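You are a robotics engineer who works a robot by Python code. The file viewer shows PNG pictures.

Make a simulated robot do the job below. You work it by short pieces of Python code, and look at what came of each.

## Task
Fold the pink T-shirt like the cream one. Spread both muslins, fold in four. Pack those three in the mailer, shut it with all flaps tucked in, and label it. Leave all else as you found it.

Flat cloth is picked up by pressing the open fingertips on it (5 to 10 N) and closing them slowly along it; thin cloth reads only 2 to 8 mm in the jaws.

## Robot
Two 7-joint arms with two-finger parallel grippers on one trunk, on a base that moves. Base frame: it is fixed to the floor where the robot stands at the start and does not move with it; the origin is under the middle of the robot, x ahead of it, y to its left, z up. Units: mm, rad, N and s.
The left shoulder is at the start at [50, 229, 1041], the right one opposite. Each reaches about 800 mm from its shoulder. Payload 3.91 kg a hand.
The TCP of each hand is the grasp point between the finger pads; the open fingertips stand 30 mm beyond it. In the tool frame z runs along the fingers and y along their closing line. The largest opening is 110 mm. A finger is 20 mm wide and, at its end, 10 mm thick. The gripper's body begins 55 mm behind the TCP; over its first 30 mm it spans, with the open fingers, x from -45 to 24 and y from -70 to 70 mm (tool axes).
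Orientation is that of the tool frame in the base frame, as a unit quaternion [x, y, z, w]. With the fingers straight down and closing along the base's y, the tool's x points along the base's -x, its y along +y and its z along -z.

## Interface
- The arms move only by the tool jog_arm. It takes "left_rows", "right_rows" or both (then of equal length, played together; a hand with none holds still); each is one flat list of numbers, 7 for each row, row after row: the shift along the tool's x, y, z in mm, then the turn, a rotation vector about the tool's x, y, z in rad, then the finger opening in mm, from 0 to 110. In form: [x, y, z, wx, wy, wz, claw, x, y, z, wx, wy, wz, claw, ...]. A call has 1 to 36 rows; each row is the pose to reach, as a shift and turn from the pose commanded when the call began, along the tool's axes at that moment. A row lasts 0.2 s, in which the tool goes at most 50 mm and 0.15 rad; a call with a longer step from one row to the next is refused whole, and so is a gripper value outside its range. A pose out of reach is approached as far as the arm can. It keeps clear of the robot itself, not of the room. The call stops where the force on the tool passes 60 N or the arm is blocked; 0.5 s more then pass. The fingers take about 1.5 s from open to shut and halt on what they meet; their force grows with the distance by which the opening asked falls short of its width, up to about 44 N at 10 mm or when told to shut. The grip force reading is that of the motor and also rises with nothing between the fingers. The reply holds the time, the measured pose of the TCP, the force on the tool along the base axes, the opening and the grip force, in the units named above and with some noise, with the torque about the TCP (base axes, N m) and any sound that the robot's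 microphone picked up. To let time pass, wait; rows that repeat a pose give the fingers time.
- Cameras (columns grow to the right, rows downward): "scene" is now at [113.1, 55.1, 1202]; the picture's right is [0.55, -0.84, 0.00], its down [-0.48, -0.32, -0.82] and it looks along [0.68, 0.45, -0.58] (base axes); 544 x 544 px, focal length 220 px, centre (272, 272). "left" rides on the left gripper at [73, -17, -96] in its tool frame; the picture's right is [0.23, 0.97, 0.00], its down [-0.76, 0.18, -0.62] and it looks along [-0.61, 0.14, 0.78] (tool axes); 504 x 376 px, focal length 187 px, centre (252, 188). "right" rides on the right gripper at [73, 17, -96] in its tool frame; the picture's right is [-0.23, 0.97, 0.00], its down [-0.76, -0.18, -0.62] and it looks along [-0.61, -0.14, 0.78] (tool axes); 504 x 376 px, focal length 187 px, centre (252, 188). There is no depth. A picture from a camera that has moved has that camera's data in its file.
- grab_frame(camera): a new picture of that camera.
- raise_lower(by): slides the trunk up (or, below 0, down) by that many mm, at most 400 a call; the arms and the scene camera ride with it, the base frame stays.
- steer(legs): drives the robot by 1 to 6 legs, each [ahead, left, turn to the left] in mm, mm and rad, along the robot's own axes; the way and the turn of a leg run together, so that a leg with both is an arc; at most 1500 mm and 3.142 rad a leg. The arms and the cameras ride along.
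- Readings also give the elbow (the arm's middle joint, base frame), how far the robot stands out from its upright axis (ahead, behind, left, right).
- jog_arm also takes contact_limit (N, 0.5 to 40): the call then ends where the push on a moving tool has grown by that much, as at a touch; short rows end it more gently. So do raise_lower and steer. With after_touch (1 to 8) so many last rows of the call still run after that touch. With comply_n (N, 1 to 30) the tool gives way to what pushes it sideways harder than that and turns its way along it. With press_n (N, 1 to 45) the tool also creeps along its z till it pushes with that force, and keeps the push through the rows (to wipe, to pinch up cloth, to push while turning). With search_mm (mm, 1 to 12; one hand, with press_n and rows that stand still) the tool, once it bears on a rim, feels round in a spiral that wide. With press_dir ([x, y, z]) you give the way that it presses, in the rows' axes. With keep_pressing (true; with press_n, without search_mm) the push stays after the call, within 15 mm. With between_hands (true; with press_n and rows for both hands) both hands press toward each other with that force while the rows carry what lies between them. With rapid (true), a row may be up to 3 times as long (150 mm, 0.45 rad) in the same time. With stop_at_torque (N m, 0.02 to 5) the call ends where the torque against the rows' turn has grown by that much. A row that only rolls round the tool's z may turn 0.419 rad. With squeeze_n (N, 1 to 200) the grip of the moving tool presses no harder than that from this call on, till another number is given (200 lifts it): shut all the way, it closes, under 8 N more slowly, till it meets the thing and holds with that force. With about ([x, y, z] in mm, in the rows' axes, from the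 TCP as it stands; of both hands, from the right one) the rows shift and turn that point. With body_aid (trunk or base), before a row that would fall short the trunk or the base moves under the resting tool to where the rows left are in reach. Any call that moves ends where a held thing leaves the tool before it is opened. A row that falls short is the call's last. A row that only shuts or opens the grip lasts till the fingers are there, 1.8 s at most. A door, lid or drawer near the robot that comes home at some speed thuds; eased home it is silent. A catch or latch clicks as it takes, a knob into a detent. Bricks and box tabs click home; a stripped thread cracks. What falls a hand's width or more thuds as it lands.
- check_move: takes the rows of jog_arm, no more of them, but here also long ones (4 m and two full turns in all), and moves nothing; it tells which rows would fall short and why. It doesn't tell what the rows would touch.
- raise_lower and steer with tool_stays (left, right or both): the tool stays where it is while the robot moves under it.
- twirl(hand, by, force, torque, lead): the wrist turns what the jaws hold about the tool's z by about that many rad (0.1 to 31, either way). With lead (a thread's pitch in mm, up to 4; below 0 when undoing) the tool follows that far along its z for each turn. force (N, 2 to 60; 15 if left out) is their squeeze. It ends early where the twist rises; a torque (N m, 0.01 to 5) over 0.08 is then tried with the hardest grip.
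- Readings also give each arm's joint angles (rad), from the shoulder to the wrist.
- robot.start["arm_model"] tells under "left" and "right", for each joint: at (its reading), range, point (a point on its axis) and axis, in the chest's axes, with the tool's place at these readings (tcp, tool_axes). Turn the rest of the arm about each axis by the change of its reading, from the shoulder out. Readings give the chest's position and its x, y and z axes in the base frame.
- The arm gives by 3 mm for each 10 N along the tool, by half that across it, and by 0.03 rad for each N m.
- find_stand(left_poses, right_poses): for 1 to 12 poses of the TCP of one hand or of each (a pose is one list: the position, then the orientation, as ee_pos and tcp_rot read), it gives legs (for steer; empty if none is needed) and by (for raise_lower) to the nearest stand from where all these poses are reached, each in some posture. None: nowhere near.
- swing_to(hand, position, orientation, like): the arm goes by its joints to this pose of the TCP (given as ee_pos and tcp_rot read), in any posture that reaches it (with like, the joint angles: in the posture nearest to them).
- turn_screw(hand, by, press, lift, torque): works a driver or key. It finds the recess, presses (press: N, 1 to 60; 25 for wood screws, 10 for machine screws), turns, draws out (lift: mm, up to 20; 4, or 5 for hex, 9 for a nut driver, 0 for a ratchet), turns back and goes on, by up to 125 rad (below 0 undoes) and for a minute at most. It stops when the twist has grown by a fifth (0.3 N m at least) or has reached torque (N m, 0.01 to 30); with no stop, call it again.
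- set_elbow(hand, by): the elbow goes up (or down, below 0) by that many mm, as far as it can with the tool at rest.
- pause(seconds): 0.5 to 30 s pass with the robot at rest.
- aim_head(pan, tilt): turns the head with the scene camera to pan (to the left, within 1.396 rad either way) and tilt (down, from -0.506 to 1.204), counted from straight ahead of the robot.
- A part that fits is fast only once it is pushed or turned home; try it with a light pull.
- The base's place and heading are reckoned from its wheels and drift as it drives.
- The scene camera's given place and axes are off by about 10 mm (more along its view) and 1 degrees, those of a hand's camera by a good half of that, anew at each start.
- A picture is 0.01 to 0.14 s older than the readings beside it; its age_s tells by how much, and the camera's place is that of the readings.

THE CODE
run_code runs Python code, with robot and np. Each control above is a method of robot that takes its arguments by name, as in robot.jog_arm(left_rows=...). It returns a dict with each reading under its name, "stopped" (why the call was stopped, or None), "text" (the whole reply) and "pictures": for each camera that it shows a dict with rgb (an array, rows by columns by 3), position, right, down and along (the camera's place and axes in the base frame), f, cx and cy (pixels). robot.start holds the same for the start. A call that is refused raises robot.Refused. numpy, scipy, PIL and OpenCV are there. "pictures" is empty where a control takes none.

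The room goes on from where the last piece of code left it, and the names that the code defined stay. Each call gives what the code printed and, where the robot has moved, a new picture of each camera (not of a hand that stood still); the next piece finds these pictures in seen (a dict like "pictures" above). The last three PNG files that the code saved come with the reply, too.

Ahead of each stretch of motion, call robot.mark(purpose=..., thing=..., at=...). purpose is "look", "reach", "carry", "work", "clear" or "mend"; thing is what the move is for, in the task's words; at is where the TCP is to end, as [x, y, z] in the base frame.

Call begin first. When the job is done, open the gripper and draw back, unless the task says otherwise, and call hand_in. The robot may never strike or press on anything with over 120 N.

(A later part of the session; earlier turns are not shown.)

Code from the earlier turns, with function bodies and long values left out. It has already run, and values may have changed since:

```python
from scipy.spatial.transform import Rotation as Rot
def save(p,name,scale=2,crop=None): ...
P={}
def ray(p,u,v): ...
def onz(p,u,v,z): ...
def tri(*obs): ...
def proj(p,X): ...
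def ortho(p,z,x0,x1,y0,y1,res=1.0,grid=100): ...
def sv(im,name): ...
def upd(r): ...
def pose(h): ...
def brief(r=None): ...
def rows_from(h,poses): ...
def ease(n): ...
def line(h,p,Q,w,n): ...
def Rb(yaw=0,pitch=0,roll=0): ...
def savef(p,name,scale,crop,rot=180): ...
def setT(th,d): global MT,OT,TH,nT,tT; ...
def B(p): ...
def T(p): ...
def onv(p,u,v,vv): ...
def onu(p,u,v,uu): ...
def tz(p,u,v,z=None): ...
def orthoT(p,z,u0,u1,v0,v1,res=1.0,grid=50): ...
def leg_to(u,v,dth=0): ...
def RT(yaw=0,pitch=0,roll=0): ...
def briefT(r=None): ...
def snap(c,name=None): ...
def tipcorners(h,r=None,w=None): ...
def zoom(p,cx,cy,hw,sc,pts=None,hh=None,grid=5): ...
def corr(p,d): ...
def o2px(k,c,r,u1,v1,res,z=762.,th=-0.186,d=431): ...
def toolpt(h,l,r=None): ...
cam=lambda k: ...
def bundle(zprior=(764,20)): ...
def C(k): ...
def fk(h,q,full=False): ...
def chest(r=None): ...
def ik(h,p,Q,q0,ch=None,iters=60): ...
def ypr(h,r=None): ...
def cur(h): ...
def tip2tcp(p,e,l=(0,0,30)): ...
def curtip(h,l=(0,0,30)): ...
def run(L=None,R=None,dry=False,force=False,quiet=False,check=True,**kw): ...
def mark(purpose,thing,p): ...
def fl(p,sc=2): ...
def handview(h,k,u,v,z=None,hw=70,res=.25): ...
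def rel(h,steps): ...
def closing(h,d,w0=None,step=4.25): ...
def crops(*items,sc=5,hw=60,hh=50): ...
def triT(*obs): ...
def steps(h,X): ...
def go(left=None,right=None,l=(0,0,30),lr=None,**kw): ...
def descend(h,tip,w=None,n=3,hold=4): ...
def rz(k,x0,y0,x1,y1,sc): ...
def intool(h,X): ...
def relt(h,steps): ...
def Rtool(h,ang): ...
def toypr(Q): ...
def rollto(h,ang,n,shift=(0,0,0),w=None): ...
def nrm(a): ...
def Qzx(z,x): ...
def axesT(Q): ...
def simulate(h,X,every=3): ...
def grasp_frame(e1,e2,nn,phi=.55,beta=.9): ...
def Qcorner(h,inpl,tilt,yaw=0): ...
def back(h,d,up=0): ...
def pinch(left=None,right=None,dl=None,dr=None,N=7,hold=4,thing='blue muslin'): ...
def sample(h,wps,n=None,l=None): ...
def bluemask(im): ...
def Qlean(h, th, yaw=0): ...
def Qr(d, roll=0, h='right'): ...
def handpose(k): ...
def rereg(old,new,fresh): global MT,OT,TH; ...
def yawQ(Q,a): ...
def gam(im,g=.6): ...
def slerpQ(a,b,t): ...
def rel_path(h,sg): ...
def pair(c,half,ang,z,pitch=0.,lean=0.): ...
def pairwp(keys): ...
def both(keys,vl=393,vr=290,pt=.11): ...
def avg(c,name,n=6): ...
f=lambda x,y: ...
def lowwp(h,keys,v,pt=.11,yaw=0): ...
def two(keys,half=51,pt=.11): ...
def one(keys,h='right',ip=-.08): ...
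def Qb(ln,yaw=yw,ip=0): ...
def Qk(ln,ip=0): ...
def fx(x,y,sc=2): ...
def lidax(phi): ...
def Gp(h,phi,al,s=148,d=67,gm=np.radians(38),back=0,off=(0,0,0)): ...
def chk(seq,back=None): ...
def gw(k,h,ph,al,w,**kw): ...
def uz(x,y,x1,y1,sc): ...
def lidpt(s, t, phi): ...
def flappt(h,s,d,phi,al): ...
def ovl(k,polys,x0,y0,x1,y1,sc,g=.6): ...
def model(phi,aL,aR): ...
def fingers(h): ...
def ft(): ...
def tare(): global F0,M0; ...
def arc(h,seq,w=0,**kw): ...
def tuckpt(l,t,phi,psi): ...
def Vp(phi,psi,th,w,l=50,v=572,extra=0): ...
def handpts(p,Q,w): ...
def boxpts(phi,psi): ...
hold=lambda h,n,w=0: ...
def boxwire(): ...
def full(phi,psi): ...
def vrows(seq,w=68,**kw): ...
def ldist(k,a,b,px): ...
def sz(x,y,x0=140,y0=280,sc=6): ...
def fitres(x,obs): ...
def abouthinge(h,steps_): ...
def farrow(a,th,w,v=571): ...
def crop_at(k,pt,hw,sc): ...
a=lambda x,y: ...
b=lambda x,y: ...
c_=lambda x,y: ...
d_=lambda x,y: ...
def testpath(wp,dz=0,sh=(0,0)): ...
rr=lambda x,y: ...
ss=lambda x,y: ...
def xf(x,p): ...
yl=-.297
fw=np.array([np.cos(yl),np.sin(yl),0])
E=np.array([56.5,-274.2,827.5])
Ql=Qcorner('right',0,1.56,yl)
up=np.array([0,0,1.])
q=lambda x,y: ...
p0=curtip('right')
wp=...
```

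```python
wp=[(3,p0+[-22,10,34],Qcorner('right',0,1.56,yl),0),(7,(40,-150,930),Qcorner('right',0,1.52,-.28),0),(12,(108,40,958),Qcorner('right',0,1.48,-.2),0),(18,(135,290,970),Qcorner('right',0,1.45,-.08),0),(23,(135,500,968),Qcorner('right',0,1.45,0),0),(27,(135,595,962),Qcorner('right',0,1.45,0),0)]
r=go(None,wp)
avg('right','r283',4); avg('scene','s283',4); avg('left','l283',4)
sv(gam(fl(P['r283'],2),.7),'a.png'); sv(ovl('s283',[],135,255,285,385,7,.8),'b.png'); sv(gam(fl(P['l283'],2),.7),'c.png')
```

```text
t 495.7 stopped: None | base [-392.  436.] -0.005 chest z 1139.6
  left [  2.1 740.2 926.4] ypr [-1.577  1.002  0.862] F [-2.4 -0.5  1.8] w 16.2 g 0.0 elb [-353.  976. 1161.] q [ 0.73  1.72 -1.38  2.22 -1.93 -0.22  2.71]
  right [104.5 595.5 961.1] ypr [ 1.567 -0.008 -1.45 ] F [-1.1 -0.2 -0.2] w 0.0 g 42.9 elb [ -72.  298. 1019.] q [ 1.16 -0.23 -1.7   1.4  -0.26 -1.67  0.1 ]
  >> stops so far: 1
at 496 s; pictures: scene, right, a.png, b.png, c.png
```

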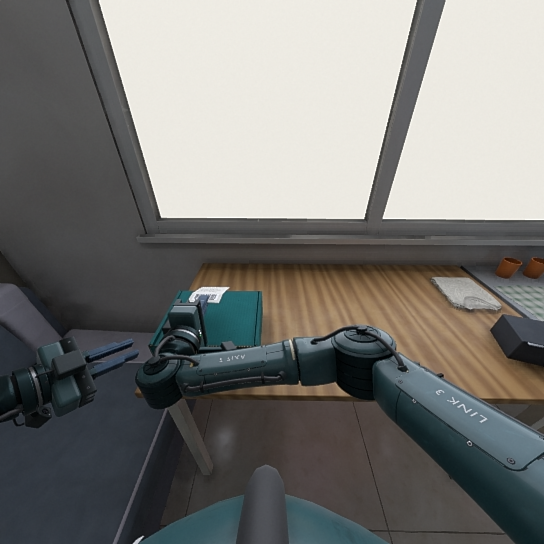

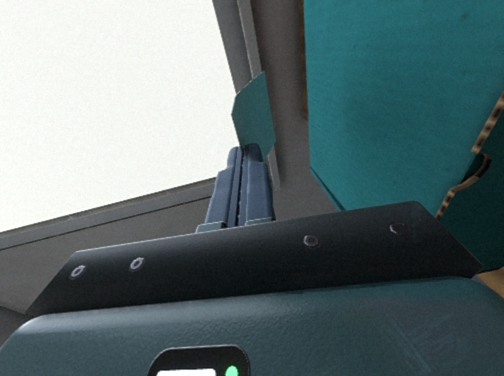

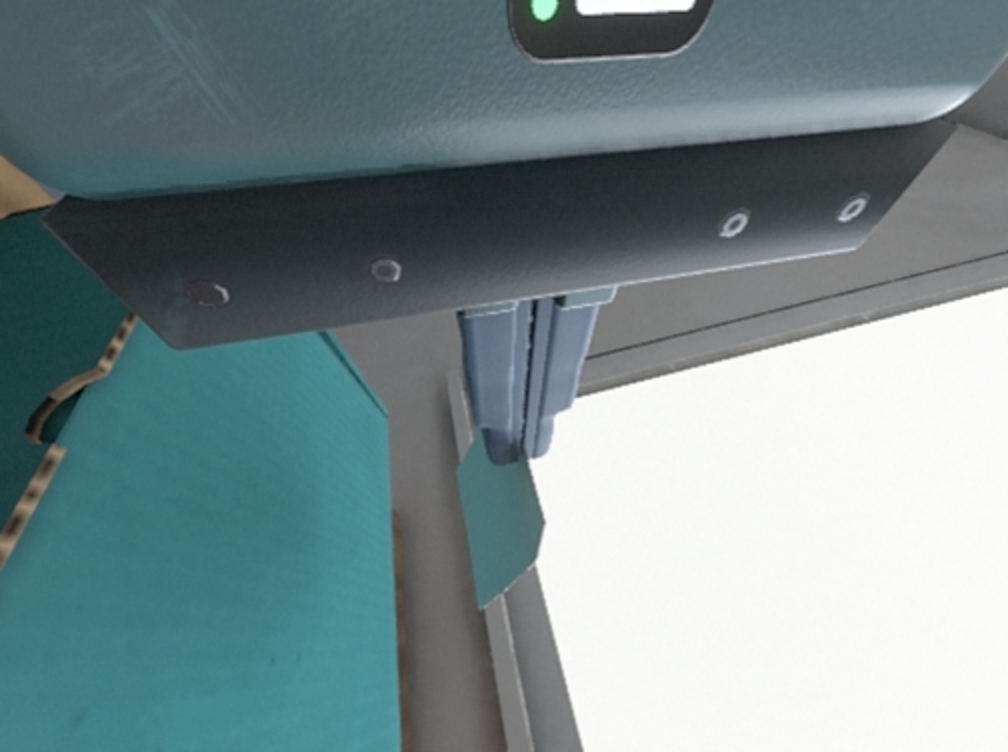

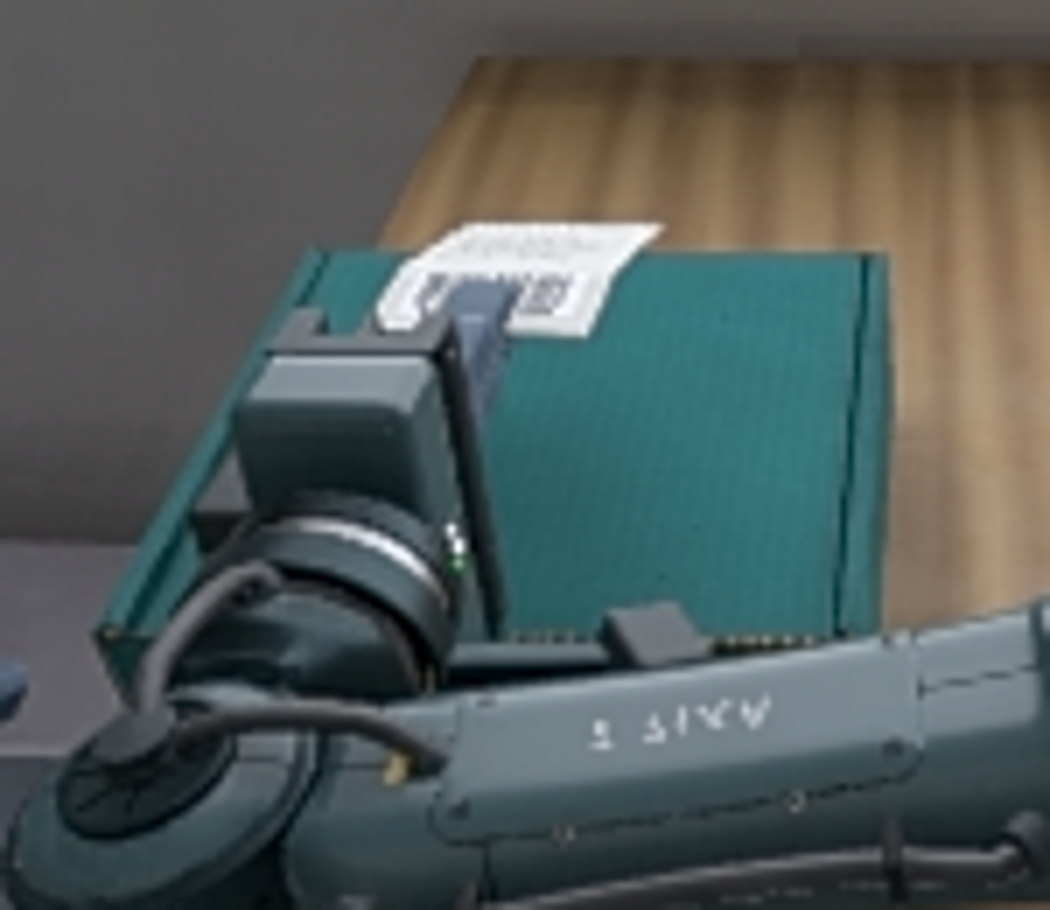

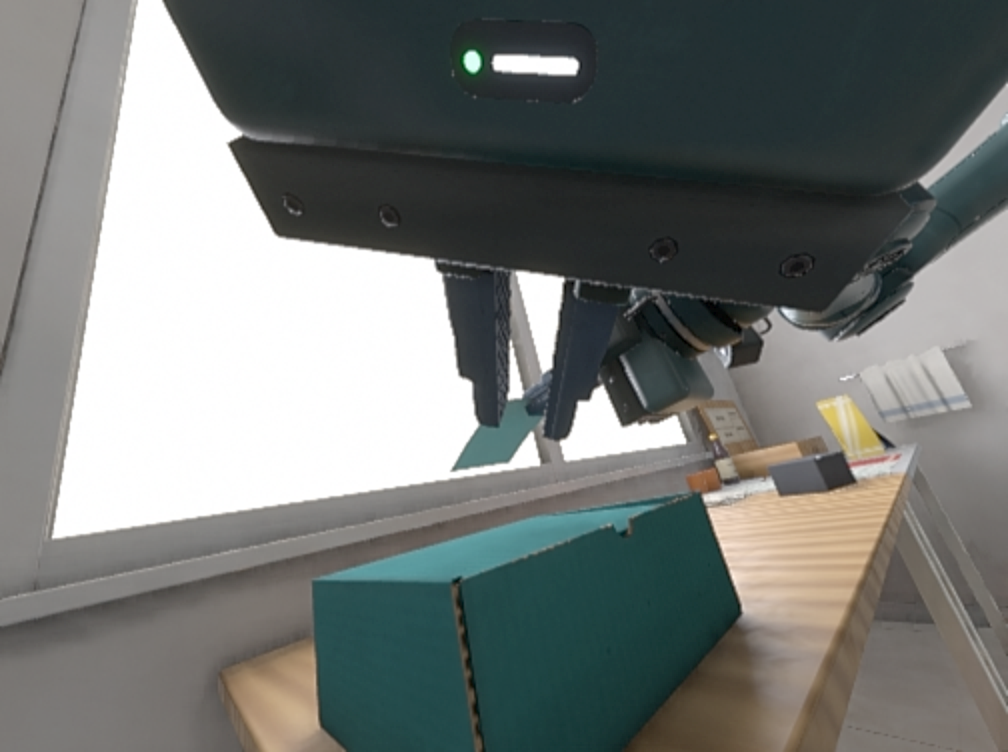

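```python
q=lambda x,y:('s283',135+x/7,255+y/7)
print('FR',triT(('r283',*fx(480,609)),q(665,225),('l283',*fx(508,461))))
print('FL',triT(('r283',*fx(457,473)),q(463,223),('l283',*fx(452,470))))
print('NR',triT(('r283',*fx(545,522)),q(586,336)))
print('kink R',triT(('r283',*fx(536,565)),q(612,282)))
print(curtip('right'))
print('notch',triT(('r283',*fx(62,447)),('l283',*fx(633,517))))
print('hinge L',triT(('r283',*fx(388,415)),('l283',*fx(313,581))))
```

```text
FR (array([226.7, 555.4, 919.5]), [2.6, 3.0, 1.0])
FL (array([224.4, 631.7, 919.7]), [2.1, 2.8, 2.0])
NR (array([114.6, 558. , 958.9]), [0.5, 0.5])
kink R (array([148.2, 555.5, 953.9]), [0.2, 0.2])
[134.30132525 595.33985185 957.4814852 ]
notch (array([ 75.9, 591. , 854.8]), [1.2, 1.2])
hinge L (array([295.6, 736.1, 853.4]), [1.1, 1.1])
at 496 s; pictures: none, as the robot has not moved
```

```python
QP=Qcorner('left',0,.035)
Lw=[(5,(90,725,935),Qzx([.55,-.5,-.67],[0,.8,-.6]),10),(10,(170,670,930),Qzx([.25,-.25,-.93],[0,1,-.25]),0),(14,(203,608,905),QP,0),(16,(205,600,880),QP,0)]
Rw=[(3,(145,600,925),Qcorner('right',0,1.42,0),0),(6,(149,601,895),Qcorner('right',0,1.4,0),0),(9,(145,601,880),Qcorner('right',0,1.35,0),0),(11,(143,601,874),Qcorner('right',0,1.32,0),0)]
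go(Lw,Rw,dry=True)
simulate('left',sample('left',Lw,l=(0,0,30)),2); simulate('right',sample('right',Rw,l=(0,0,30)),3)
```

```text
left max step 25.0 0.12
right max step 14.0 0.019
left hand would fall short: row 5, 6, 7, 8, 9, 10, 11, 12, 13, 14, 15, 16 (row 5: joint 2, 7 at its end (1 is at the shoulder); short by 4.0 mm and 0.017 rad; another posture of the arm reaches the last pose; with body_aid the robot looks for a place from which the rows are in reach)
l 2 tcp [ 20. 741. 936.] err 0 0.0 q [ 0.07  1.77 -0.67  2.2  -2.06 -0.15  2.9 ] elb [-327.  972. 1190.] wr [-115.  846. 1018.]
l 4 tcp [ 56. 741. 951.] err 0 0.0 q [-0.55  2.44 -0.28  2.09 -1.69 -0.52  2.9 ] elb [-201.  870. 1327.] wr [ -59.  841. 1064.]
l 6 tcp [ 91. 735. 957.] err 16 0.08 q [-0.6   2.47 -0.11  2.05 -1.7  -0.26  2.9 ] elb [-188.  861. 1327.] wr [ -25.  808. 1080.]
l 8 tcp [130. 710. 959.] err 0 0.0 q [-0.92  2.17  0.63  1.77 -1.09  0.61  2.1 ] elb [-183.  915. 1238.] wr [  59.  780. 1120.]
l 10 tcp [162. 678. 958.] err 0 0.0 q [-1.01  2.43  0.7   1.57 -1.    0.78  2.11] elb [-127.  859. 1256.] wr [ 115.  725. 1136.]
l 12 tcp [188. 638. 951.] err 45 0.08 q [-1.05  2.47  0.82  1.57 -1.14  0.97  2.24] elb [-116.  847. 1252.] wr [ 119.  688. 1151.]
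l 14 tcp [202. 608. 935.] err 85 0.16 q [-1.05  2.47  0.84  1.62 -1.2   1.02  2.31] elb [-116.  847. 1253.] wr [ 109.  675. 1151.]
l 16 tcp [204. 600. 910.] err 98 0.17 q [-1.05  2.47  0.8   1.65 -1.21  0.95  2.32] elb [-116.  848. 1252.] wr [ 102.  676. 1134.]
r 3 tcp [115. 600. 930.] err 0 0.0 q [ 1.12 -0.25 -1.72  1.3  -0.26 -1.59  0.14] elb [ -79.  303. 1008.] wr [-73. 600. 958.]
r 6 tcp [119. 601. 900.] err 0 0.0 q [ 1.08 -0.27 -1.75  1.22 -0.27 -1.54  0.18] elb [-86. 308. 997.] wr [-68. 601. 932.]
r 9 tcp [116. 601. 887.] err 0 0.0 q [ 1.06 -0.27 -1.74  1.22 -0.25 -1.53  0.18] elb [-89. 308. 992.] wr [-70. 601. 928.]
r 11 tcp [114. 601. 881.] err 0 0.0 q [ 1.05 -0.27 -1.73  1.22 -0.23 -1.52  0.17] elb [-90. 307. 990.] wr [-70. 601. 929.]
at 496 s; pictures: scene
```

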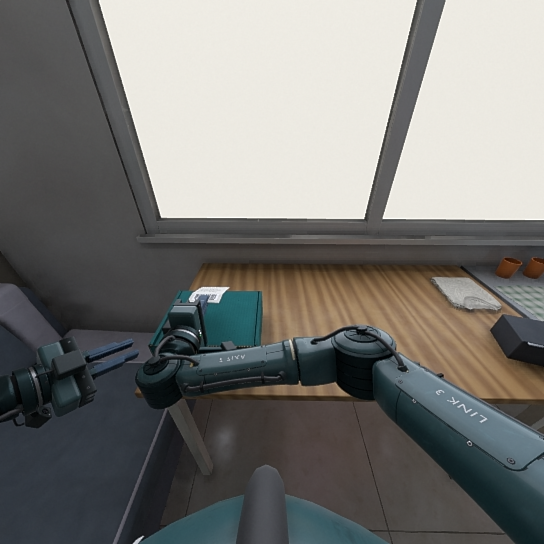

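```python
tare()
Rw=[(3,(145,600,925),Qcorner('right',0,1.42,0),0),(6,(149,601,896),Qcorner('right',0,1.4,0),0),(9,(146,601,880),Qcorner('right',0,1.35,0),0),(11,(144,601,873),Qcorner('right',0,1.32,0),0)]
r=go(None,Rw); ft()
avg('right','r284',4); avg('scene','s284',4); avg('left','l284',4)
sv(gam(rz('r284',170,0,400,240,4),.7),'a.png'); sv(ovl('s284',[],135,255,285,385,7,.8),'b.png'); sv(gam(rz('l284',120,40,360,180,4),.7),'c.png')
```

```text
t 498.2 stopped: None | base [-392.  436.] -0.005 chest z 1139.4
  left [  2.  740.1 926.4] ypr [-1.577  1.002  0.862] F [-2.3 -0.5  1.9] w 16.2 g 0.0 elb [-354.  975. 1161.] q [ 0.72  1.72 -1.38  2.22 -1.93 -0.21  2.71]
  right [114.5 601.1 880.6] ypr [ 1.574  0.003 -1.317] F [-0.7 -0.1 -0.5] w 0.0 g 42.4 elb [-90. 307. 991.] q [ 1.05 -0.26 -1.74  1.22 -0.22 -1.52  0.17]
  >> stops so far: 1
left F [0.1 0.  0.1] M [0.006 0.022 0.   ] w 16.2 g 0.0
right F [ 0.4  0.1 -0.3] M [ 0.001 -0.051 -0.01 ] w 0.0 g 42.4
at 498 s; pictures: scene, right, a.png, b.png, c.png
```

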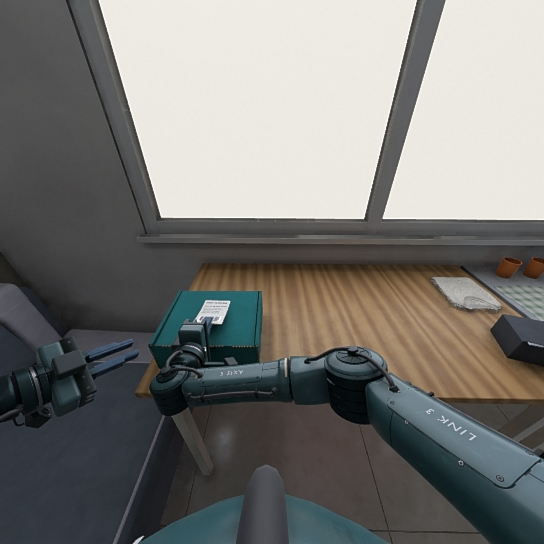

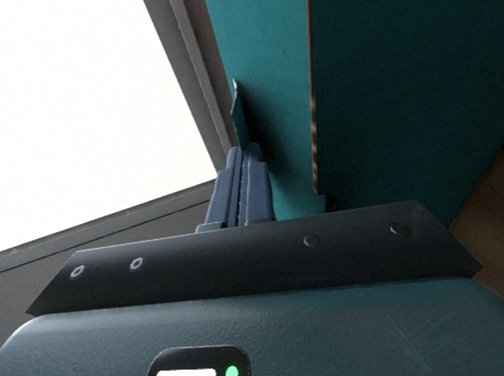

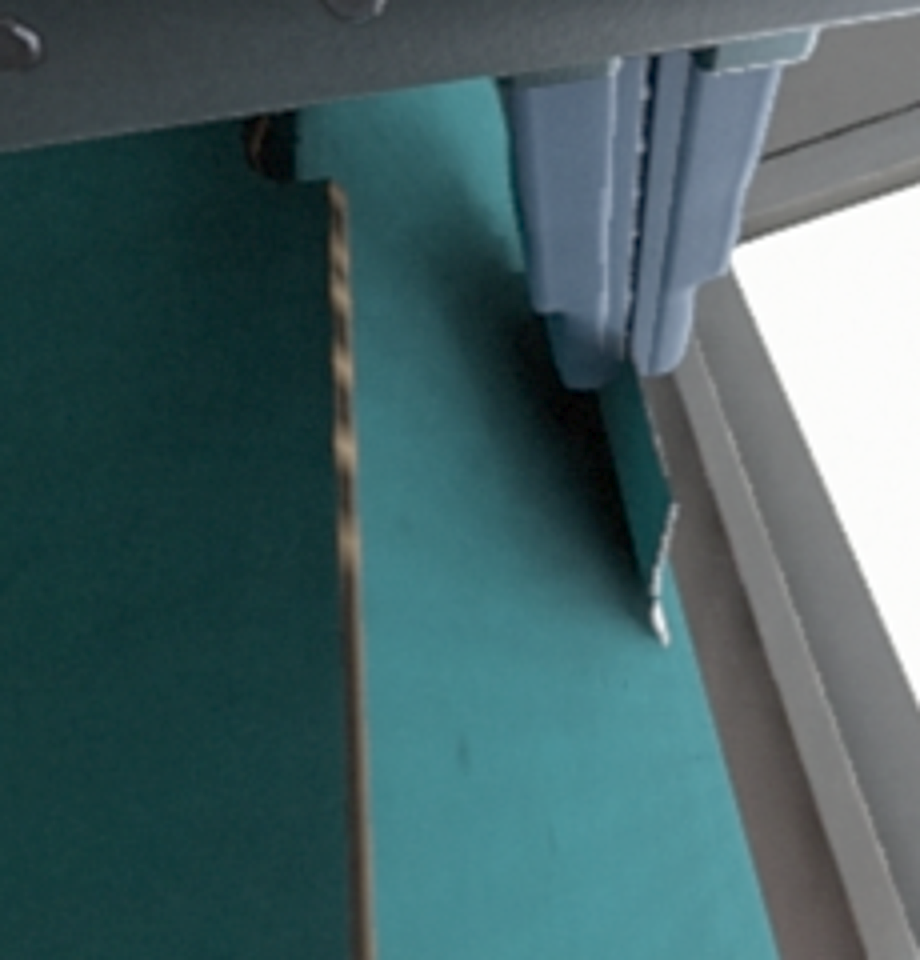

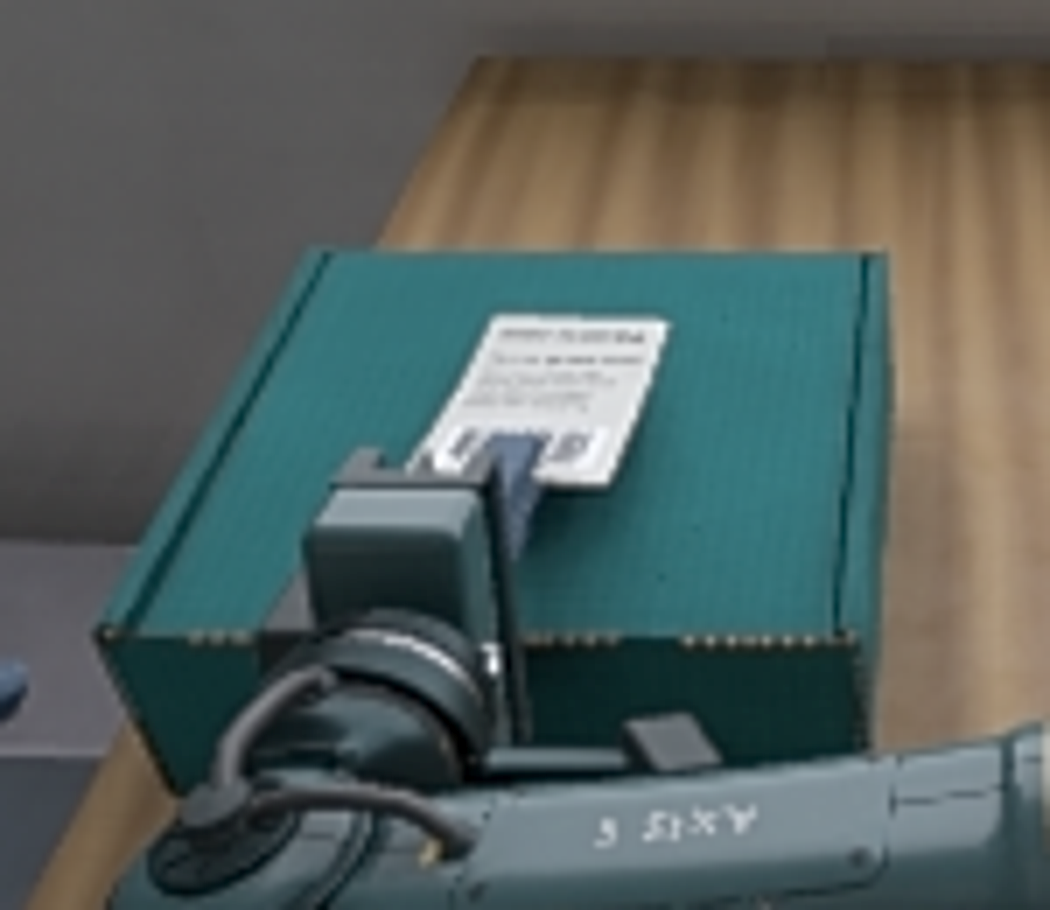

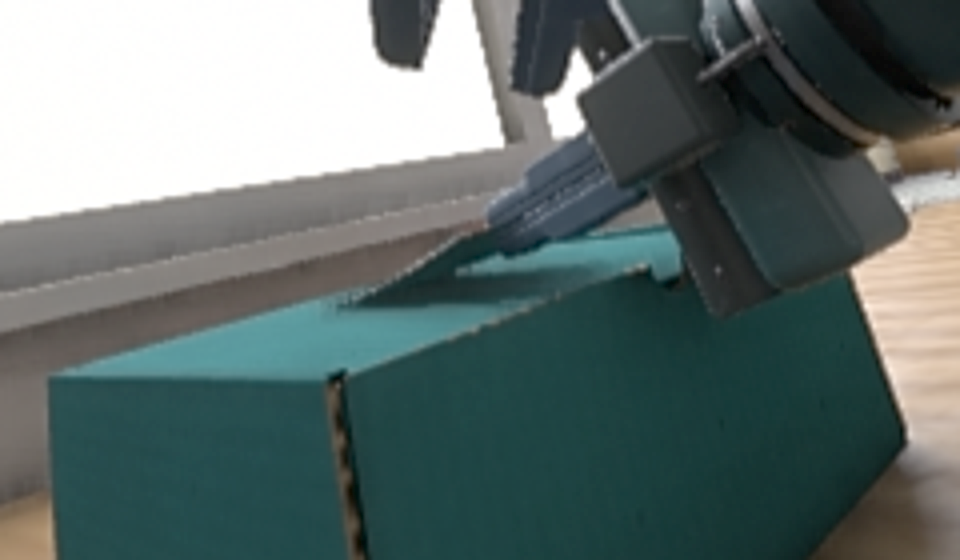

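```python
mark('clear','label',[72,601,897])
Qr_=Qcorner('right',0,1.32,0)
r=go(None,[(2,(143,601,874),Qr_,12),(3,(138,601,875),Qr_,12),(5,(120,601,878),Qr_,12),(7,(104,601,884),Qr_,12)]); ft()
avg('right','r285',4); avg('scene','s285',4); avg('left','l285',4)
sv(gam(rz('r285',170,0,400,240,4),.7),'a.png'); sv(ovl('s285',[],135,255,285,385,7,.8),'b.png'); sv(gam(rz('l285',120,40,360,180,4),.7),'c.png')
```

```text
t 499.9 stopped: None | base [-392.  436.] -0.005 chest z 1139.4
  left [  1.9 740.  926.4] ypr [-1.577  1.002  0.862] F [-2.5 -0.7  1.9] w 16.2 g 0.1 elb [-354.  975. 1161.] q [ 0.72  1.72 -1.38  2.22 -1.93 -0.22  2.71]
  right [ 74.7 600.4 891.5] ypr [ 1.575  0.001 -1.316] F [-0.6 -0.2 -0.1] w 12.0 g 0.1 elb [-91. 304. 985.] q [ 1.03 -0.25 -1.74  1.37 -0.24 -1.65  0.15]
  >> stops so far: 1
left F [-0.1 -0.2  0.1] M [0.01  0.002 0.03 ] w 16.2 g 0.1
right F [0.5 0.  0.1] M [0. 0. 0.] w 12.0 g 0.1
at 500 s; pictures: scene, right, a.png, b.png, c.png
```

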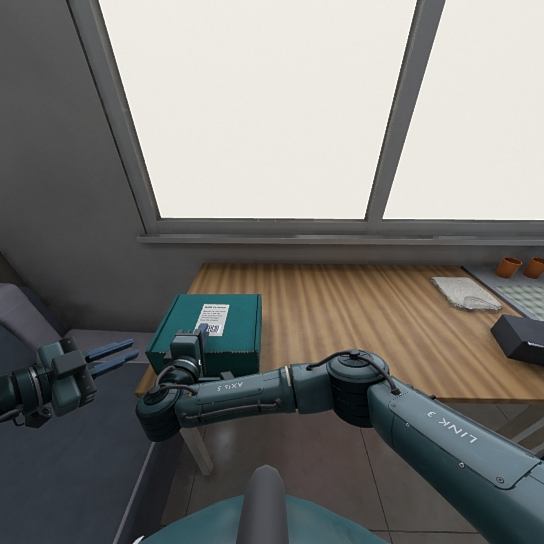

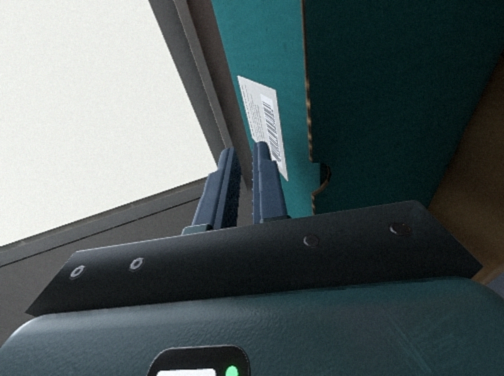

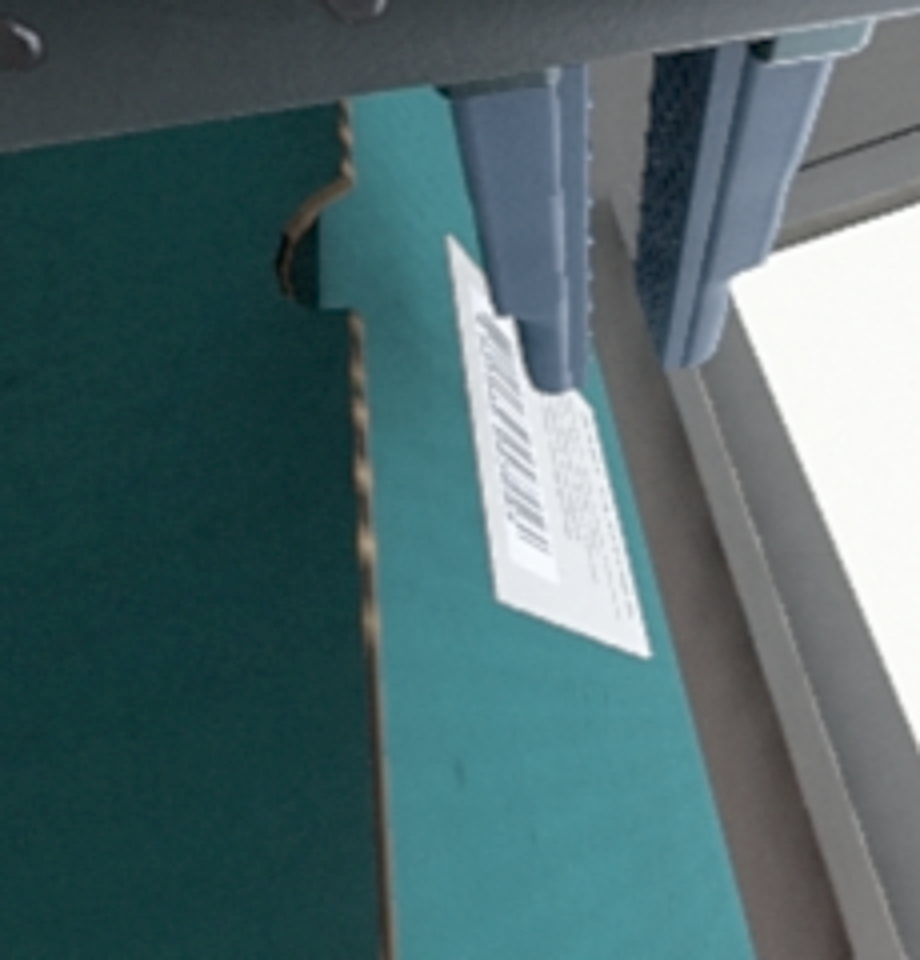

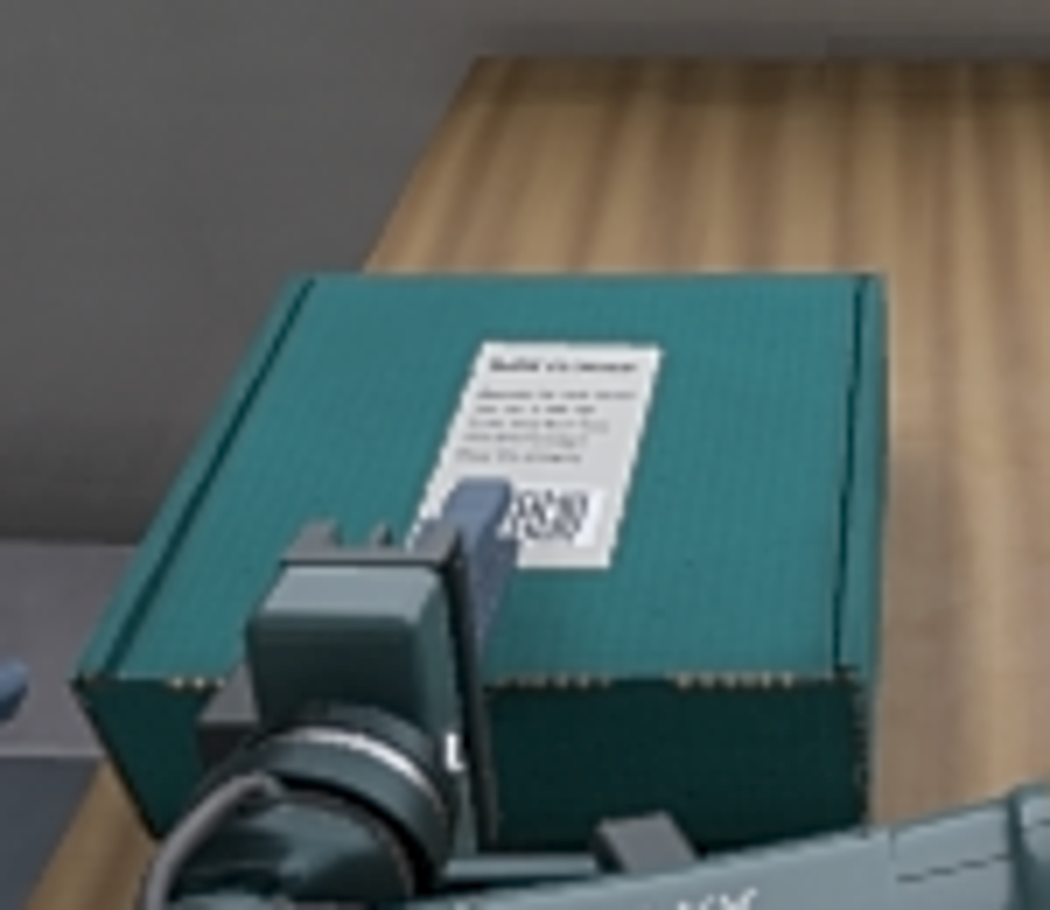

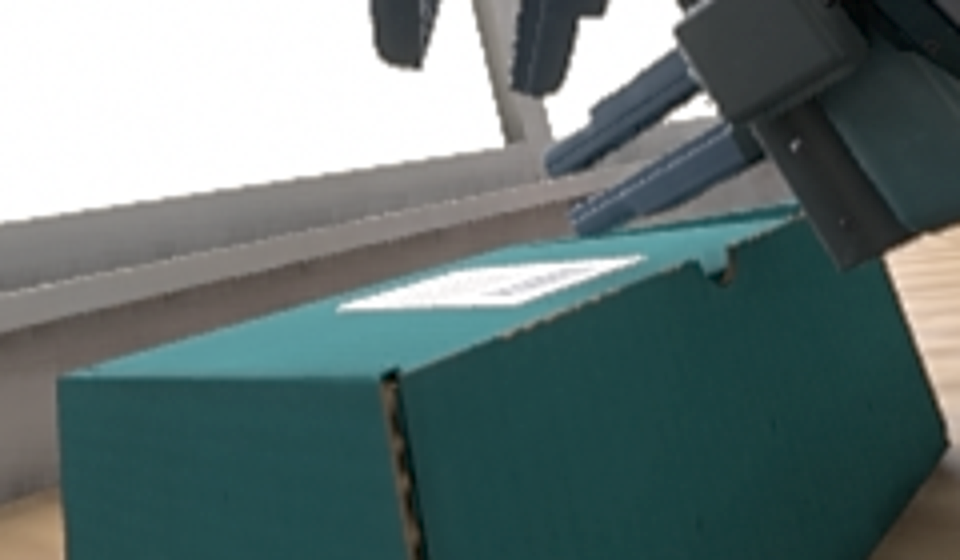

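```python
rq=lambda x,y:('r285',400-x/4,240-y/4); lq=lambda x,y:('l285',360-x/4,180-y/4); q=lambda x,y:('s285',135+x/7,255+y/7)
print('NR',triT(rq(498,600),lq(647,256),q(609,568)))
print('FR',triT(rq(650,658),lq(470,267),q(663,349)))
print('NL',triT(rq(447,234),lq(522,306)))
print('FL',triT(rq(593,408),lq(337,310),q(484,342)))
for yw_ in(-.8,-1.2,-1.57):
    QP=Qcorner('left',0,0,yw_); Q1=slerpQ(pose('left')[1],QP,.4) if False else None
    Lw=[(6,(95,715,925),pose('left')[1]*Rot.from_rotvec((pose('left')[1].inv()*QP).as_rotvec()*.42),8),(15,(135,630,885),QP,0),(18,(210,620,860),QP,0),(20,(210,580,860),QP,0),(23,(120,580,860),QP,0)]
    print(yw_); X=sample('left',Lw,l=(0,0,30)); simulate('left',X,4)
    Rw=[(8,(70,430,930),Qcorner('right',0,1.2,0),40)]
    go(Lw,Rw,dry=True)
```

```text
NR (array([110.4, 564.1, 850.5]), [2.2, 1.3, 2.4])
FR (array([219.6, 561.5, 855.3]), [2.8, 2.0, 1.6])
NL (array([110.2, 641.3, 851.1]), [1.4, 1.4])
FL (array([224.2, 638.9, 855. ]), [3.1, 2.7, 1.3])
-0.8
l 4 tcp [ 54. 737. 940.] err 1 0.0 q [-0.63  2.47 -0.28  2.04 -1.81 -0.62  2.9 ] elb [-185.  863. 1321.] wr [ -50.  849. 1053.]
l 8 tcp [ 97. 716. 948.] err 39 0.2 q [-0.68  2.47 -0.02  2.02 -2.13 -0.19  2.9 ] elb [-172.  859. 1314.] wr [ -15.  793. 1067.]
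l 12 tcp [116. 660. 933.] err 4 0.01 q [-1.05  2.47  0.75  1.64 -1.08  0.98  1.55] elb [-116.  848. 1251.] wr [ 104.  687. 1123.]
l 16 tcp [158. 627. 906.] err 65 0.12 q [-1.05  2.47  0.76  1.68 -1.19  0.99  1.52] elb [-116.  848. 1251.] wr [  96.  677. 1122.]
l 20 tcp [210. 580. 890.] err 121 0.2 q [-1.05  2.47  0.78  1.68 -1.2   0.91  1.54] elb [-116.  848. 1251.] wr [  95.  674. 1126.]
l 23 tcp [120. 580. 890.] err 74 0.13 q [-1.05  2.47  0.79  1.83 -1.27  0.94  1.7 ] elb [-116.  848. 1252.] wr [  61.  648. 1113.]
left max step 39.8 0.145
right max step 30.9 0.02
left hand would fall short: row 6, 7, 8, 9, 10, 11, 12, 13, 14, 15, 16, 17, 18, 19, 20, 21, 22, 23, 24, 25 (row 6: joint 2, 7 at its end (1 is at the shoulder); short by 12.0 mm and 0.105 rad; another posture of the arm reaches the last pose; with body_aid the robot looks for a place from which the rows are in reach)
-1.2
l 4 tcp [ 55. 738. 940.] err 0 0.0 q [-0.65  2.45 -0.27  1.99 -1.92 -0.67  2.9 ] elb [-183.  867. 1315.] wr [ -43.  858. 1049.]
l 8 tcp [ 99. 718. 947.] err 38 0.2 q [-0.71  2.47 -0.07  1.92 -2.4  -0.4   2.9 ] elb [-168.  860. 1309.] wr [   0.  822. 1063.]
l 12 tcp [117. 661. 933.] err 72 0.48 q [-0.8   2.47  0.09  1.99 -2.76 -0.14  2.9 ] elb [-153.  858. 1295.] wr [  -2.  772. 1050.]
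l 16 tcp [158. 627. 906.] err 94 0.66 q [-0.92  2.47  0.22  1.97 -2.76 -0.    2.9 ] elb [-134.  856. 1273.] wr [   5.  746. 1030.]
l 20 tcp [210. 580. 890.] err 120 0.72 q [-1.05  2.47  0.37  1.87 -2.76  0.02  2.9 ] elb [-117.  853. 1245.] wr [  29.  728. 1014.]
l 23 tcp [120. 580. 890.] err 97 0.63 q [-0.97  2.47  0.3   2.11 -2.76  0.17  2.9 ] elb [-128.  854. 1264.] wr [ -30.  707. 1020.]
left max step 33.3 0.145
right max step 26.5 0.017
left hand would fall short: row 7, 8, 9, 10, 11, 12, 13, 14, 15, 16, 17, 18, 19, 20, 21, 22, 23, 24, 25, 26, 27, 28, 29 (row 7: joint 2, 7 at its end (1 is at the shoulder); short by 8.0 mm and 0.07 rad; another posture of the arm reaches the last pose; with body_aid the robot looks for a place from which the rows are in reach)
-1.57
l 4 tcp [ 56. 739. 939.] err 0 0.0 q [-0.66  2.4  -0.25  1.95 -2.04 -0.69  2.9 ] elb [-187.  878. 1306.] wr [ -37.  867. 1045.]
l 8 tcp [100. 719. 947.] err 32 0.17 q [-0.75  2.47 -0.05  1.79 -2.61 -0.59  2.9 ] elb [-162.  860. 1303.] wr [  25.  843. 1068.]
l 12 tcp [118. 661. 933.] err 53 0.64 q [-0.78  2.47  0.12  1.96 -2.76 -0.25  2.9 ] elb [-156.  857. 1299.] wr [   8.  769. 1063.]
l 16 tcp [158. 627. 906.] err 111 0.85 q [-0.74  2.47  0.1   2.02 -2.76 -0.21  2.9 ] elb [-161.  857. 1305.] wr [  -6.  765. 1065.]
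l 20 tcp [210. 580. 890.] err 109 0.92 q [-1.05  2.47  0.38  1.82 -2.76 -0.13  2.9 ] elb [-117.  853. 1246.] wr [  41.  731. 1021.]
l 23 tcp [120. 580. 890.] err 71 0.87 q [-1.02  2.47  0.43  2.1  -2.76  0.17  2.9 ] elb [-120.  852. 1253.] wr [ -24.  680. 1027.]
left max step 30.0 0.147
right max step 23.5 0.015
left hand would fall short: row 9, 10, 11, 12, 13, 14, 15, 16, 17, 18, 19, 20, 21, 22, 23, 24, 25, 26, 27, 28, 29, 30, 31, 32, 33 (row 9: joint 2, 7 at its end (1 is at the shoulder); short by 8.0 mm and 0.105 rad; another posture of the arm reaches the last pose; with body_aid the robot looks for a place from which the rows are in reach)
at 500 s; pictures: scene
```

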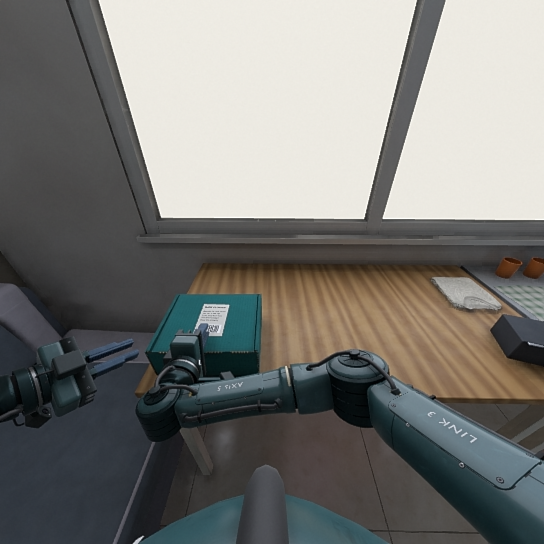

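```python
QD=Qcorner('right',0,.52,.55); LD=(0,9,29)
zl=lambda u:850.8+(u-110)*4.4/112
test=[(5,(108,598,890),Qcorner('right',0,.95,.25),0),(10,(124,620,866),QD,0),(13,(208,621,855),QD,0),(15,(208,583,855),QD,0),(18,(124,583,848),QD,0)]
go(None,test,l=LD,dry=True); simulate('right',sample('right',test,l=LD),3)
mark('work','label',[112,612,880])
r=go(None,[(4,(110,602,884),Qcorner('right',0,.98,.23),0),(9,(124,620,862),QD,0)],l=LD)
if r:
    tare()
    r=run(None,rel('right',[((0,0,-d),0) for d in(3,6,9,11,13,15,17,19)]),contact_limit=6); ft(); print(curtip('right',LD))
    avg('left','l286',3); avg('right','r286',3)
    sv(gam(rz('l286',120,40,360,180,4),.7),'c.png'); sv(gam(fl(P['r286'],2),.8),'a.png')
```

```text
right max step 40.6 0.137
every row is in reach
r 3 tcp [ 82. 596. 905.] err 0 0.0 q [ 1.09 -0.16 -1.63  1.51 -0.04 -1.55 -0.01] elb [-76. 275. 997.] wr [-89. 575. 985.]
r 6 tcp [ 95. 595. 914.] err 0 0.0 q [ 1.15 -0.08 -1.48  1.53  0.33 -1.4  -0.29] elb [ -62.  252. 1017.] wr [ -42.  551. 1039.]
r 9 tcp [112. 614. 901.] err 0 0.0 q [ 1.22 -0.16 -1.39  1.25  0.75 -1.3  -0.72] elb [ -58.  276. 1038.] wr [  26.  564. 1062.]
r 12 tcp [182. 617. 887.] err 0 0.0 q [ 1.27 -0.3  -1.35  0.78  0.88 -1.13 -1.02] elb [ -65.  317. 1057.] wr [ 101.  568. 1051.]
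r 15 tcp [202. 580. 885.] err 0 0.0 q [ 1.38 -0.19 -1.58  0.84  1.14 -1.02 -1.  ] elb [ -48.  284. 1083.] wr [ 122.  530. 1050.]
r 18 tcp [118. 580. 878.] err 0 0.0 q [ 1.38 -0.05 -1.65  1.31  0.99 -1.12 -0.63] elb [ -41.  242. 1080.] wr [  38.  530. 1043.]
t 502.3 stopped: None | base [-392.  436.] -0.005 chest z 1139.8
  left [  2.1 740.2 926.4] ypr [-1.577  1.002  0.862] F [-2.4 -0.4  1.8] w 16.2 g 0.1 elb [-353.  976. 1161.] q [ 0.72  1.72 -1.38  2.22 -1.93 -0.22  2.71]
  right [118.  616.7 892.3] ypr [ 2.117 -0.001 -0.524] F [-0.4 -0.5 -0.3] w 0.0 g 1.8 elb [ -60.  283. 1039.] q [ 1.22 -0.18 -1.38  1.18  0.78 -1.28 -0.77]
  >> stops so far: 1
t 504.0 stopped: stopped in row 6 (right hand): the force on the tool changed by as much as was asked; the commanded pose now lies on the row's line, as far along as the tool got | base [-392.  436.] -0.005 chest z 1139.7
  left [  1.9 739.9 926.4] ypr [-1.577  1.002  0.862] F [-2.2 -0.6  2. ] w 16.2 g 0.0 elb [-353.  976. 1161.] q [ 0.72  1.72 -1.38  2.22 -1.93 -0.22  2.71]
  right [118.1 616.8 884.2] ypr [ 2.116  0.001 -0.526] F [ 0.  -0.1  0.8] w 0.0 g 1.9 elb [ -61.  283. 1035.] q [ 1.2  -0.19 -1.39  1.17  0.77 -1.27 -0.77]
  >> stops so far: 1
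  >> stopped in row 6 (right hand): the force on the tool changed by as much as was asked; the commanded pose now lies on the row's line, as far along as the tool got
left F [ 0.1 -0.2  0.2] M [0.015 0.024 0.02 ] w 16.2 g 0.0
right F [0.4 0.4 1.1] M [-0.089  0.032 -0.03 ] w 0.0 g 1.9
[123.86927316 620.30583183 854.59883558]
at 504 s; pictures: scene, right, c.png, a.png
```

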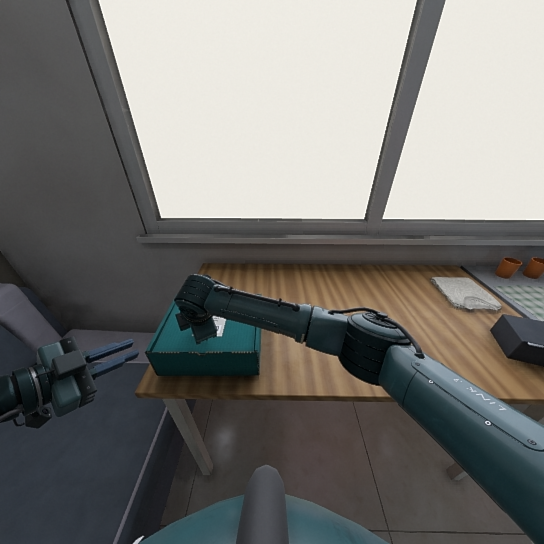

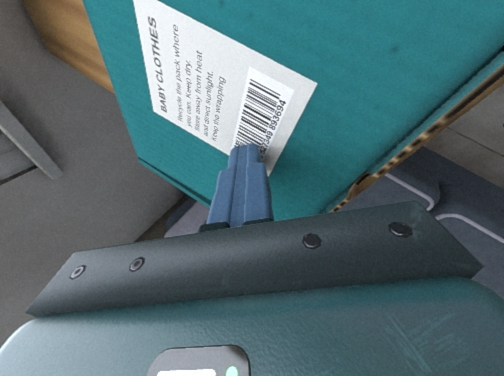

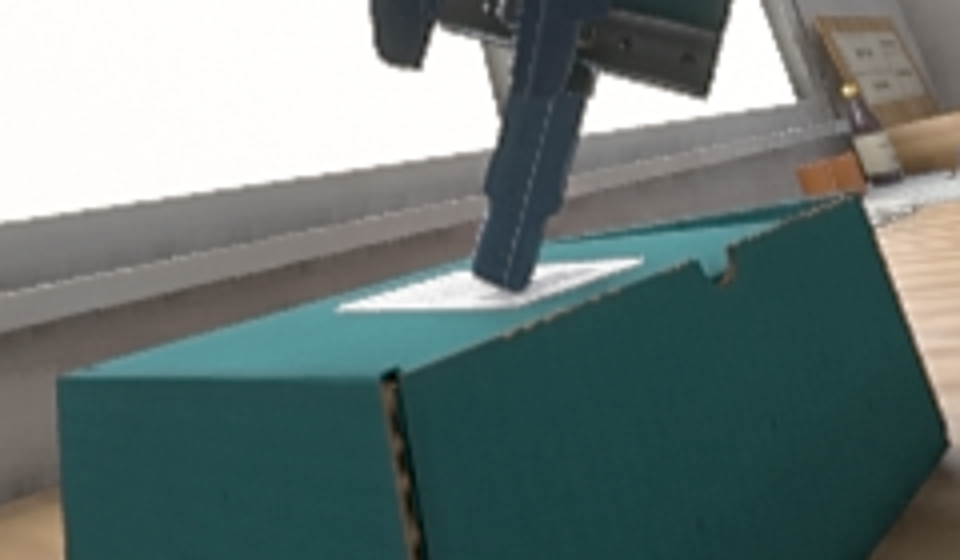

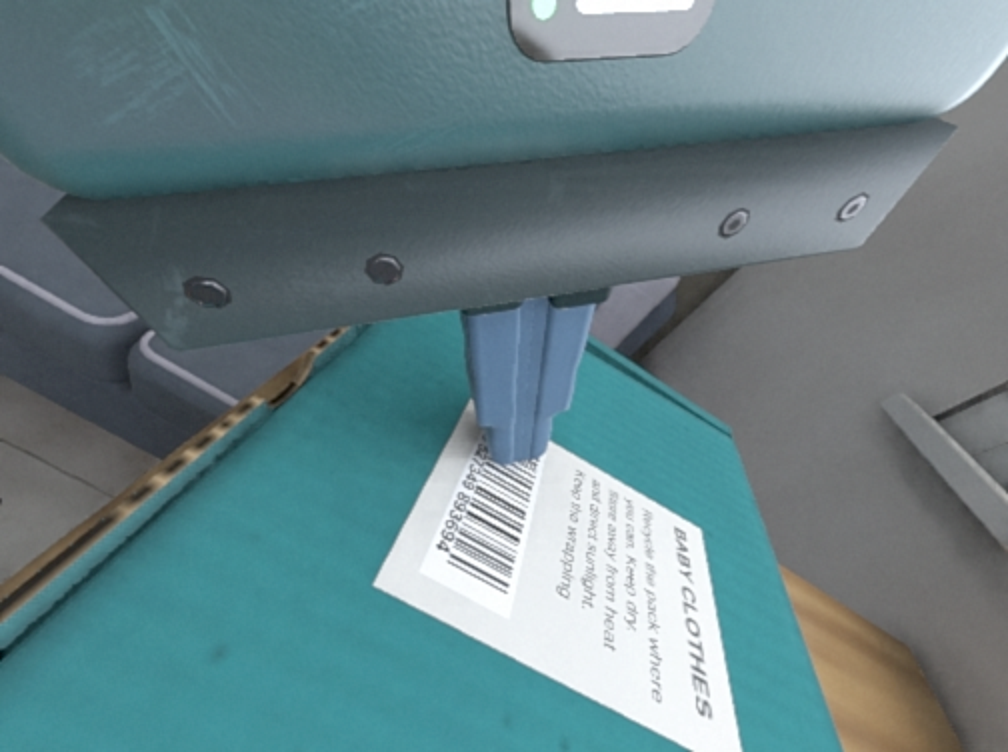

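```python
zc=lambda u:854.8+(u-124)*.035
def dabs(pts,start,depth=2.5):
    X=[]; pu,pv=start
    row=lambda u,v,z:(B([u,v,z])-QD.apply(LD),QD,0)
    for u,v in pts:
        X+=[row(pu+.08*(u-pu),pv+.08*(v-pv),zc(pu)+6),row(pu+.85*(u-pu),pv+.85*(v-pv),zc(u)+8),row(u,v,zc(u)+3),row(u,v,zc(u)-depth),row(u,v,zc(u)-depth)]
        pu,pv=u,v
    return X
mark('work','label',[203,617,885])
r=run(None,dabs([(124,583),(152,583),(152,620)],(124,620))); ft(); print(curtip('right',LD))
avg('right','r287',3); sv(gam(fl(P['r287'],2),.8),'a.png')
```

```text
t 507.1 stopped: None | base [-392.  436.] -0.005 chest z 1139.9
  left [  1.8 739.9 926.8] ypr [-1.577  1.002  0.862] F [-1.9 -0.3  1.8] w 16.2 g 0.0 elb [-353.  976. 1162.] q [ 0.72  1.72 -1.38  2.22 -1.93 -0.22  2.71]
  right [146.9 616.8 885. ] ypr [ 2.126 -0.005 -0.52 ] F [-0.9 -1.9  5.2] w 0.0 g 1.7 elb [ -63.  296. 1042.] q [ 1.22 -0.23 -1.36  1.01  0.8  -1.21 -0.89]
  >> stops so far: 1
left F [0.5 0.1 0. ] M [-0.006  0.029 -0.06 ] w 16.2 g 0.0
right F [-0.5 -1.4  5.5] M [-0.061 -0.003 -0.01 ] w 0.0 g 1.7
[152.63057132 620.10954362 855.36418415]
at 507 s; pictures: scene, right, a.png
```

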